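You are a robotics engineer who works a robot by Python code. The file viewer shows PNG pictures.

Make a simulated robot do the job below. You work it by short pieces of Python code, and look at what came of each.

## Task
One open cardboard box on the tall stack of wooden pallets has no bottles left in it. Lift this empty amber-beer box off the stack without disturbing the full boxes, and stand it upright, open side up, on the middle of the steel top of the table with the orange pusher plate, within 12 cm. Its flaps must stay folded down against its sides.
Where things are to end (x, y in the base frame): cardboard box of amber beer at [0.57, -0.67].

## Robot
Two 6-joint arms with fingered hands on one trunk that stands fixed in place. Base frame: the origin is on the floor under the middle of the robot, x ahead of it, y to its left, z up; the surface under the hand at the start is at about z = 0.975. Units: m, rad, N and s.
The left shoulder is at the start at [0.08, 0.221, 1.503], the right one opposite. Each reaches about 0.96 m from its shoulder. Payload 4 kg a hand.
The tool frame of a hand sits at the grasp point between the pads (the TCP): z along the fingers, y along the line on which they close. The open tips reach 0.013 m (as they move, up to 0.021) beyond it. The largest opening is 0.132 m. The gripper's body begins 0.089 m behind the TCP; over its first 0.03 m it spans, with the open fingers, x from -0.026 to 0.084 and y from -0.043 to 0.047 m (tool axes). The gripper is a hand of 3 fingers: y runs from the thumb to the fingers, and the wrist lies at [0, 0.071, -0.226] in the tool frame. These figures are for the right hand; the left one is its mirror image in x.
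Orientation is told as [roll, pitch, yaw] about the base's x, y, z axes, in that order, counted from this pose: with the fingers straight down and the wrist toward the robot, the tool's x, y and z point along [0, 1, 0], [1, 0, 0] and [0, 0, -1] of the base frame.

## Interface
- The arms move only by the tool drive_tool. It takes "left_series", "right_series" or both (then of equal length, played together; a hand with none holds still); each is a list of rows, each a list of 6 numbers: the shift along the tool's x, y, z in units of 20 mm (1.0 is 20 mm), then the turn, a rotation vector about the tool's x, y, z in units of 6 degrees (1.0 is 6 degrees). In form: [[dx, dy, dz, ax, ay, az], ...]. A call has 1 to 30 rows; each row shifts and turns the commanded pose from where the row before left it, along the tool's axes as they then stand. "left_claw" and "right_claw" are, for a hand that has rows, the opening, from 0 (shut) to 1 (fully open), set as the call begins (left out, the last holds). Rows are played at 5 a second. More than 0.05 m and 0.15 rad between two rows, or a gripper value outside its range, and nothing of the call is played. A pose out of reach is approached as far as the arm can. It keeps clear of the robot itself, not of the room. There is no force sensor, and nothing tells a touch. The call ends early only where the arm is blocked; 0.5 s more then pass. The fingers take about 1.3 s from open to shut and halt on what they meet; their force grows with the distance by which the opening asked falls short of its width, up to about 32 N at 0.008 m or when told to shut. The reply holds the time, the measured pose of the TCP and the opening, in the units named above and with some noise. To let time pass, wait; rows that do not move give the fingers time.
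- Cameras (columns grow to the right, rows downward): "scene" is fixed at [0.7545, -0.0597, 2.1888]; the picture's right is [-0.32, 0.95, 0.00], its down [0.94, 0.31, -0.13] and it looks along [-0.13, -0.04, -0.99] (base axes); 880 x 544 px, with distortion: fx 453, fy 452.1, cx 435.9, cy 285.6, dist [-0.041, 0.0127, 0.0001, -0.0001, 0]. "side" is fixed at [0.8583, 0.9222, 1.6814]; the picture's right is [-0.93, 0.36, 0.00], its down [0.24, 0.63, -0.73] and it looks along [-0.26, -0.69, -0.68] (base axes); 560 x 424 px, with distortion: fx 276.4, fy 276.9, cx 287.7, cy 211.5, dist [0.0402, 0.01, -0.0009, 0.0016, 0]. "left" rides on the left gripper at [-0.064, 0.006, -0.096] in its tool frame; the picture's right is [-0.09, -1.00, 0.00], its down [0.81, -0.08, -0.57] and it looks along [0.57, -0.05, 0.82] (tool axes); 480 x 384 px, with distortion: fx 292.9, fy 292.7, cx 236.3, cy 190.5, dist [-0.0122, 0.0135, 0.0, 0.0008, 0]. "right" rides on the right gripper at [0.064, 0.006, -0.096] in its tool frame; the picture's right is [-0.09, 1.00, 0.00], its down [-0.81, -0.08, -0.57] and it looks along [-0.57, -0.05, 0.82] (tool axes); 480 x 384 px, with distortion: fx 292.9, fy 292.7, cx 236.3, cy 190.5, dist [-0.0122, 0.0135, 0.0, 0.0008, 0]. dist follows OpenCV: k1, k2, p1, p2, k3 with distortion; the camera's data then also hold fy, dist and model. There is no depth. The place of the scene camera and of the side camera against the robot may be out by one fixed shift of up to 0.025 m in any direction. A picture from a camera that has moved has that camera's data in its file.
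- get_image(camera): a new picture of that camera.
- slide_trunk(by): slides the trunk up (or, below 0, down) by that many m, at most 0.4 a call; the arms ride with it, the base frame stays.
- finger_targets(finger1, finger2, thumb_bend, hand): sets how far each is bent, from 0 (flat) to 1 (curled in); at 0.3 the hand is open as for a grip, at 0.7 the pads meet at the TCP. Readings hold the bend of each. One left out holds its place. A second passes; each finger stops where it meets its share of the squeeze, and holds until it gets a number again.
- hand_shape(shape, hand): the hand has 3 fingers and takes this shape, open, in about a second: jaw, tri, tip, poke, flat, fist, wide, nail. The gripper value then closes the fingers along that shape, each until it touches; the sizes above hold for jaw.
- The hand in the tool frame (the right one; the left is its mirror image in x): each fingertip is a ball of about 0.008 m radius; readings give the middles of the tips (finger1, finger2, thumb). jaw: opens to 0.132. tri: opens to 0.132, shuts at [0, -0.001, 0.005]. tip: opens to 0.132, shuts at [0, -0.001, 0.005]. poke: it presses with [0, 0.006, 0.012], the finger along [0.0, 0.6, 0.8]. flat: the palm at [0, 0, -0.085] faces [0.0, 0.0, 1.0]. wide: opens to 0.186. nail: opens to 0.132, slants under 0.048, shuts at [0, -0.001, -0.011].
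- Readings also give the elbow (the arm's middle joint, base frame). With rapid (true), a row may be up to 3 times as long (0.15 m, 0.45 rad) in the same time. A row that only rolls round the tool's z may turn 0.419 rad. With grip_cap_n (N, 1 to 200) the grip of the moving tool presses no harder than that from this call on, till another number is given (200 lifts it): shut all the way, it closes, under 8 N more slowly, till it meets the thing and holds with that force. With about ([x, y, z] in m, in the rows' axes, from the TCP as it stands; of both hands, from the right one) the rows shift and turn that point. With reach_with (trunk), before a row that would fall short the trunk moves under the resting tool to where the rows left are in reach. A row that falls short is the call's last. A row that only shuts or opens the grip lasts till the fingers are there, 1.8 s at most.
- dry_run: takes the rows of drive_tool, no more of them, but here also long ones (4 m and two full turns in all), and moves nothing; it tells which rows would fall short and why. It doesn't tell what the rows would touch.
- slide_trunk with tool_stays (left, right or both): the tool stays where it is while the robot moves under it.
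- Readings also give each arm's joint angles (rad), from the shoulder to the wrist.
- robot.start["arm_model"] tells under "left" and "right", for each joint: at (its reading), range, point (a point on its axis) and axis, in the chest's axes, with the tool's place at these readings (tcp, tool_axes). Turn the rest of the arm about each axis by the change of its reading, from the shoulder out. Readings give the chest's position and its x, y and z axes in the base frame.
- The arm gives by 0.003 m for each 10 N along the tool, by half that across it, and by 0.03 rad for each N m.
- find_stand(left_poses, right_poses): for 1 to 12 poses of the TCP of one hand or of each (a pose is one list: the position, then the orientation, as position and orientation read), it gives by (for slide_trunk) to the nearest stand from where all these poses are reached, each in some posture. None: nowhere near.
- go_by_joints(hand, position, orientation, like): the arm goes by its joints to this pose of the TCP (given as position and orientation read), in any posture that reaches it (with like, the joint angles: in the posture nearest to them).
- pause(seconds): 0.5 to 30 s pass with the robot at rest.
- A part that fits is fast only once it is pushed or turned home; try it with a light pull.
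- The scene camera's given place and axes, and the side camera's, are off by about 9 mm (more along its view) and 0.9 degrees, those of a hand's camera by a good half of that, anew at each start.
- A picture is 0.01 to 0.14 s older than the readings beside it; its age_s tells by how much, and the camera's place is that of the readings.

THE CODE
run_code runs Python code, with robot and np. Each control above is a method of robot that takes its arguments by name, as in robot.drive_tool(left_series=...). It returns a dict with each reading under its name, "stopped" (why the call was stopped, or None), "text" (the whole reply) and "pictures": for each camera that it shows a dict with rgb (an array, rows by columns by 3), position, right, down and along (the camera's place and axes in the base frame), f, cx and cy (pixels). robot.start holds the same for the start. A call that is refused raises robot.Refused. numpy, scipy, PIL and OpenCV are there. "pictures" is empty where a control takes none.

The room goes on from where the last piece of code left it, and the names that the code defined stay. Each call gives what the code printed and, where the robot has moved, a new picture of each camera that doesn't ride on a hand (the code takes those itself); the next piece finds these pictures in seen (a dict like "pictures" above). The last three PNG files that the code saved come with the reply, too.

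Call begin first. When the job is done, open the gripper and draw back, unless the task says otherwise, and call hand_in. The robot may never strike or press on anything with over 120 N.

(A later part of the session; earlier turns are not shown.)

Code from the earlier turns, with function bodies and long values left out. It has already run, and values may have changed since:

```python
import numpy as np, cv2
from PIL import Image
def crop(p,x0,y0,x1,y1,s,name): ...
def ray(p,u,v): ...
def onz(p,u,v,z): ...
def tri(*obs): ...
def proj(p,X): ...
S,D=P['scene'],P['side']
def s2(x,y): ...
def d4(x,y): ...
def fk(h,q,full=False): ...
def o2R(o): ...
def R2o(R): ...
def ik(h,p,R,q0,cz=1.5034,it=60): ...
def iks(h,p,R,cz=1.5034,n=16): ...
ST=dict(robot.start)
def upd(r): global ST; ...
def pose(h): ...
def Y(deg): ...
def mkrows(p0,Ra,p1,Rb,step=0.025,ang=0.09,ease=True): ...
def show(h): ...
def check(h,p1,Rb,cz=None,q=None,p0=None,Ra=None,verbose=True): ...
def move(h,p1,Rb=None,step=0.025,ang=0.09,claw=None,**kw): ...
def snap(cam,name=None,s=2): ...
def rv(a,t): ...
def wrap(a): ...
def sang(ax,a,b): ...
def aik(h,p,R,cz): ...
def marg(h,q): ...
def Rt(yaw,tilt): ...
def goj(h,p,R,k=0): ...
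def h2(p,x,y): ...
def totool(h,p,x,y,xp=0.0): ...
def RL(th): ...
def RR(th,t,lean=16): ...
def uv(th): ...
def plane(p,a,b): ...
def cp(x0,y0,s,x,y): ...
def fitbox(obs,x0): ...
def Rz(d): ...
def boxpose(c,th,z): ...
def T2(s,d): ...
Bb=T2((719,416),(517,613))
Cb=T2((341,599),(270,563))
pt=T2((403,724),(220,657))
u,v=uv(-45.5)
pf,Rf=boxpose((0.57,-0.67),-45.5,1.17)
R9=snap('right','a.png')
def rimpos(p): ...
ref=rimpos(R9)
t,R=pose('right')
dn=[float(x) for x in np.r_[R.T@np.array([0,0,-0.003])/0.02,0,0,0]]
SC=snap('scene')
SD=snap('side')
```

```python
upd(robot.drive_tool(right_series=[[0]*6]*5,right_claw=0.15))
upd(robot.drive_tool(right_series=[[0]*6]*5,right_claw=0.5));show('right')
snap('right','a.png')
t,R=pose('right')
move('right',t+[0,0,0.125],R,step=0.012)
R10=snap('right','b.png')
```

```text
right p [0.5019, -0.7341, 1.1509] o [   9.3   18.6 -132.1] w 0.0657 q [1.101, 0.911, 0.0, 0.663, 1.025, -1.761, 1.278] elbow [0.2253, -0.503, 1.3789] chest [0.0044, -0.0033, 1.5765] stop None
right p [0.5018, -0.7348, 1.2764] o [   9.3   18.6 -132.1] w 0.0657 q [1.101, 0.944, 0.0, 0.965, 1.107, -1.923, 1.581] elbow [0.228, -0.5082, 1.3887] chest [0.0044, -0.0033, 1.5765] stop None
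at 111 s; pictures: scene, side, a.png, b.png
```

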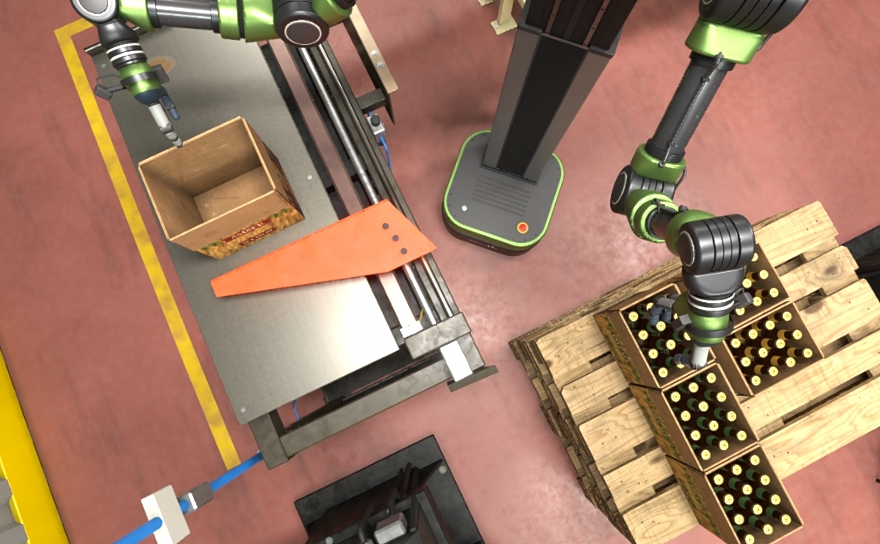

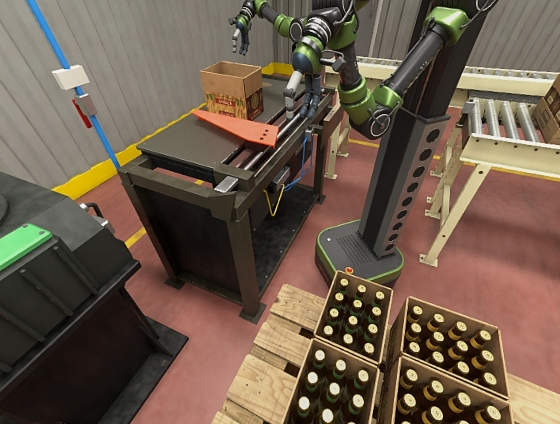

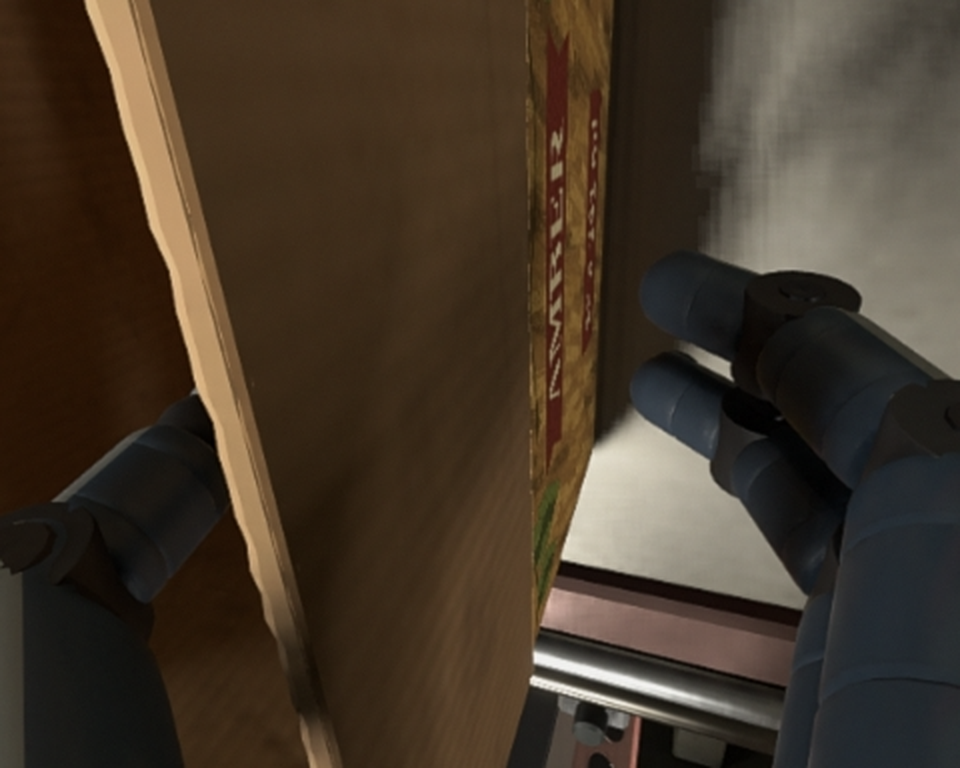

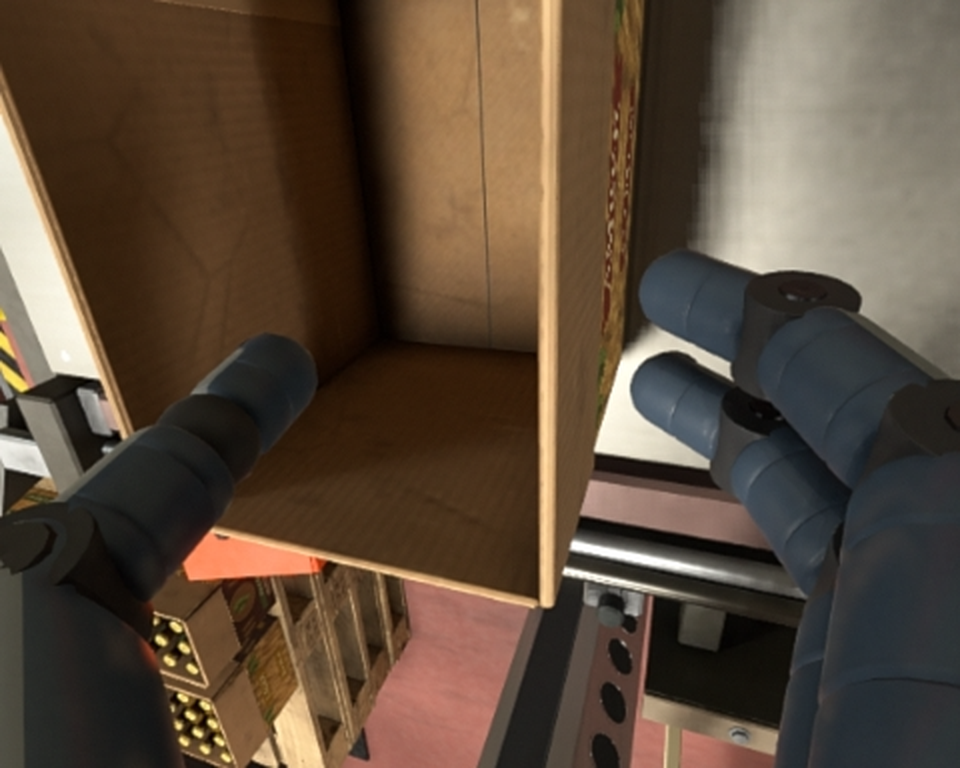

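```python
pk=np.array([0.72,-0.72,1.52]);Rk=o2R(np.radians([40,10,-135]))
e,q=check('right',pk,Rk);print(marg('right',q))
if e<0.002: move('right',pk,Rk,step=0.02,ang=0.06)
upd(robot.drive_tool(left_series=[[0]*6]*6,right_series=[[0]*6]*6,left_claw=1.0,right_claw=1.0))
upd(robot.pause(seconds=2));show('left');show('right')
SC=snap('scene');crop(SC,110,100,370,320,4,'a.png')
SD=snap('side');crop(SD,160,0,320,160,6,'b.png')
Image.fromarray(np.hstack([S['rgb'][200:544,500:880],SC['rgb'][200:544,500:880]])).resize((1520,688),Image.LANCZOS).save('c.png')
```

```text
check right err 0.0003 jump 0.039 q [ 0.7841  1.2478  0.      0.9923  0.8279 -1.4758  1.6319]
0.5313549630149559
right p [0.722, -0.7211, 1.5187] o [  39.6    9.6 -135.3] w 0.0658 q [0.785, 1.248, 0.0, 1.0, 0.822, -1.482, 1.639] elbow [0.34, -0.4804, 1.4961] chest [0.0046, -0.0015, 1.5791] stop None
left p [0.5993, 0.3309, 1.3808] o [   0.1   15.8 -145.3] w 0.131 q [0.094, 0.571, 0.0, 2.149, -0.424, -1.789, -2.929] elbow [0.3148, 0.2429, 1.2826] chest [0.0046, -0.0015, 1.5791] stop None
right p [0.7224, -0.7211, 1.519] o [  39.8    9.6 -135.3] w 0.1316 q [0.785, 1.25, 0.0, 0.998, 0.822, -1.482, 1.639] elbow [0.34, -0.4804, 1.4961] chest [0.0046, -0.0015, 1.5791] stop None
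at 120 s; pictures: scene, side, a.png, b.png, c.png
```

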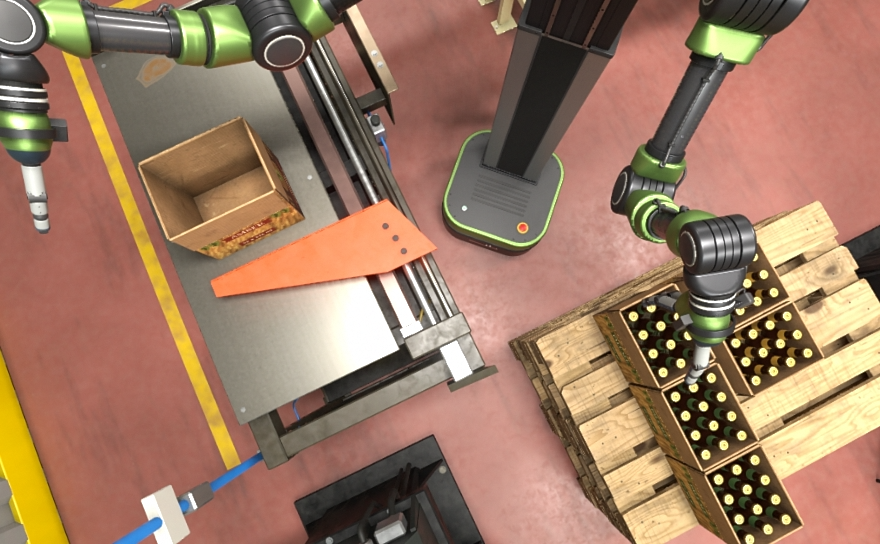

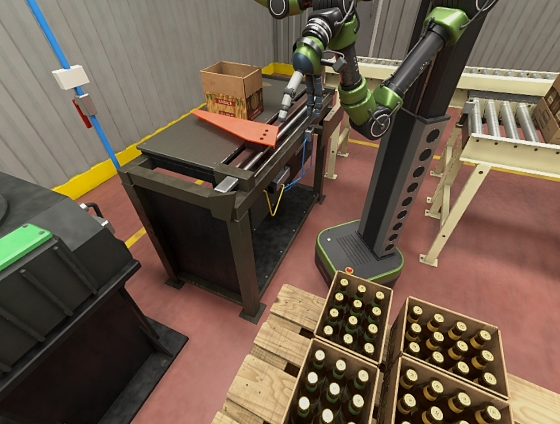

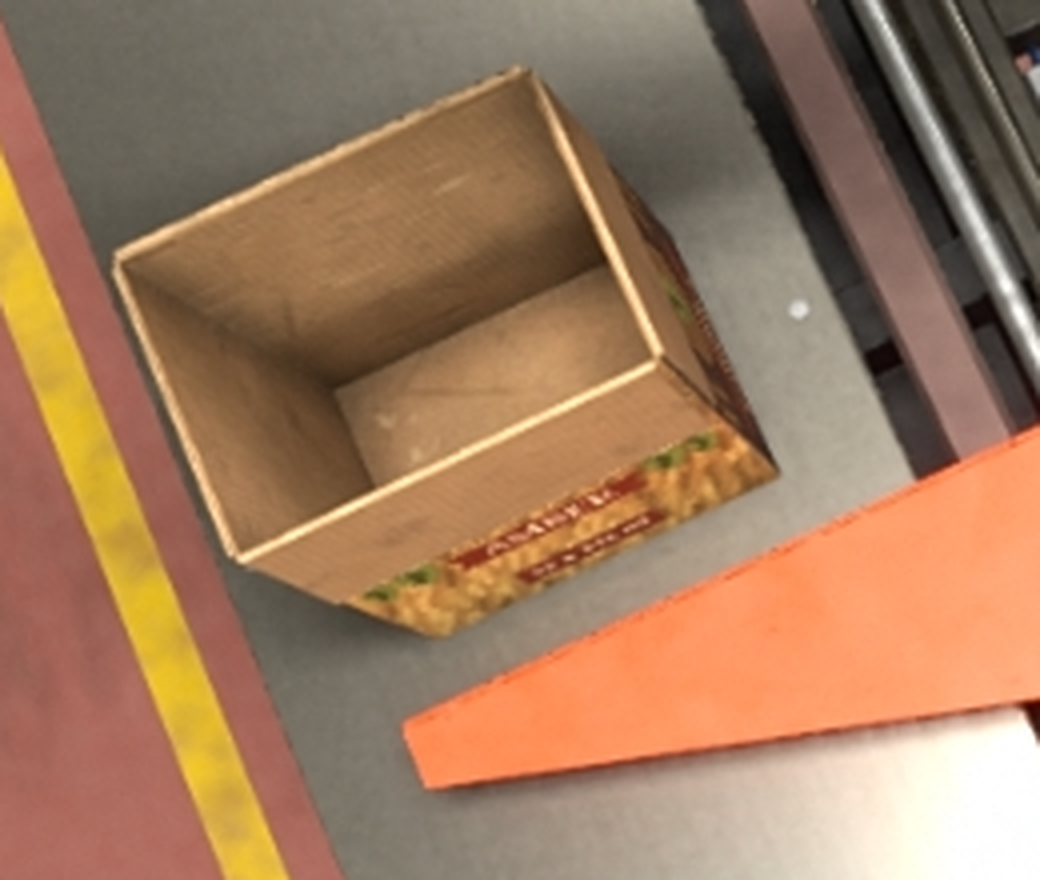

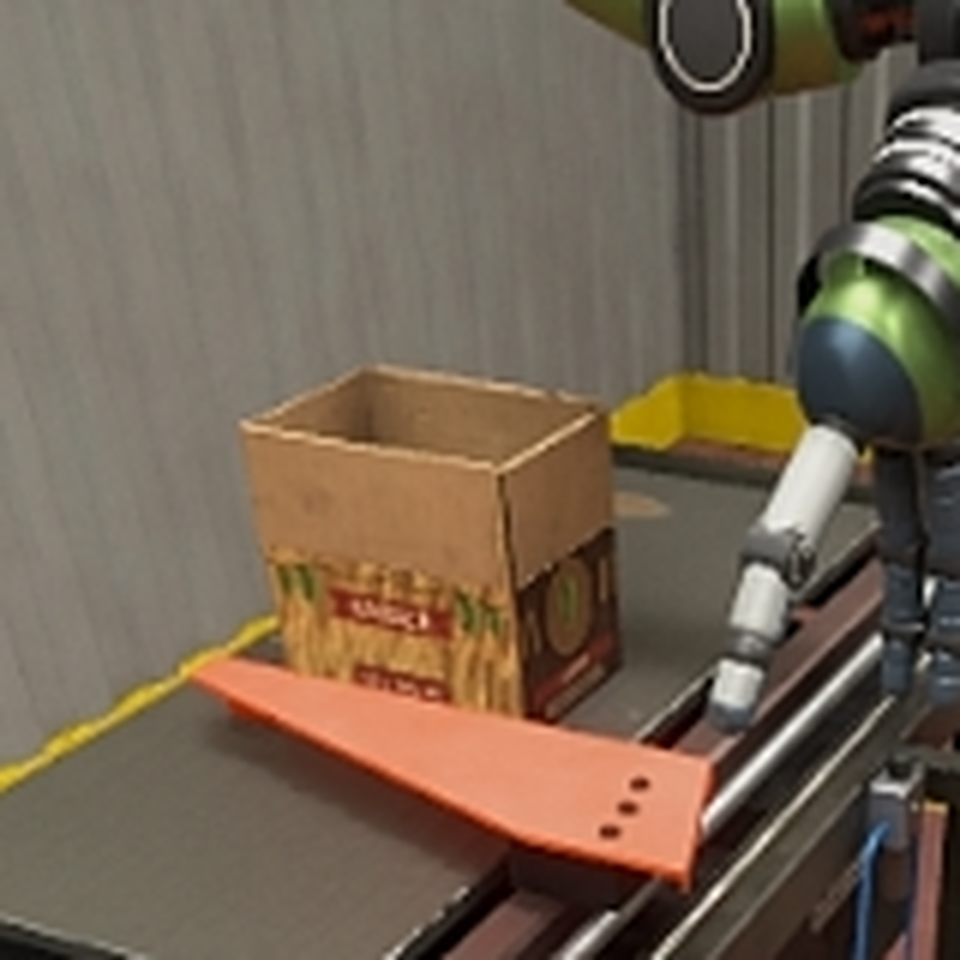

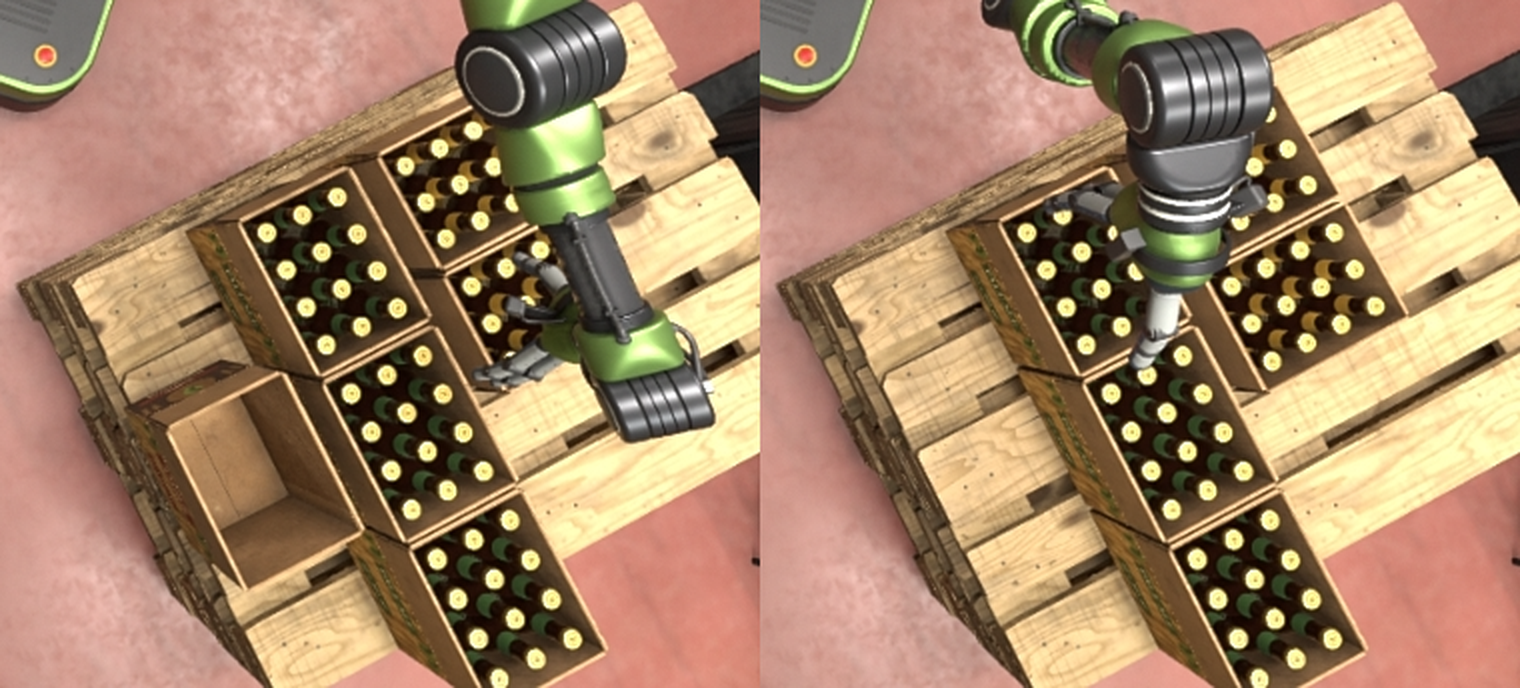

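```python
cs=[T2((526,73),(604,402))[0],T2((659,361),(499,471))[0],T2((240,557),(244,425))[0],T2((120,264),(368,367))[0]]
print(np.array(cs));c=np.mean(cs,0);print(c,np.linalg.norm(c[:2]-[0.57,-0.67]))
```

```text
[[ 0.4132 -0.6393  1.2368]
 [ 0.545  -0.5064  1.2326]
 [ 0.7217 -0.6848  1.2348]
 [ 0.5887 -0.8165  1.2359]]
[ 0.5672 -0.6617  1.235 ] 0.00875864558100143
at 120 s; pictures: none, as the robot has not moved
```

Request:
hand_in()

```text
Handed in.
```

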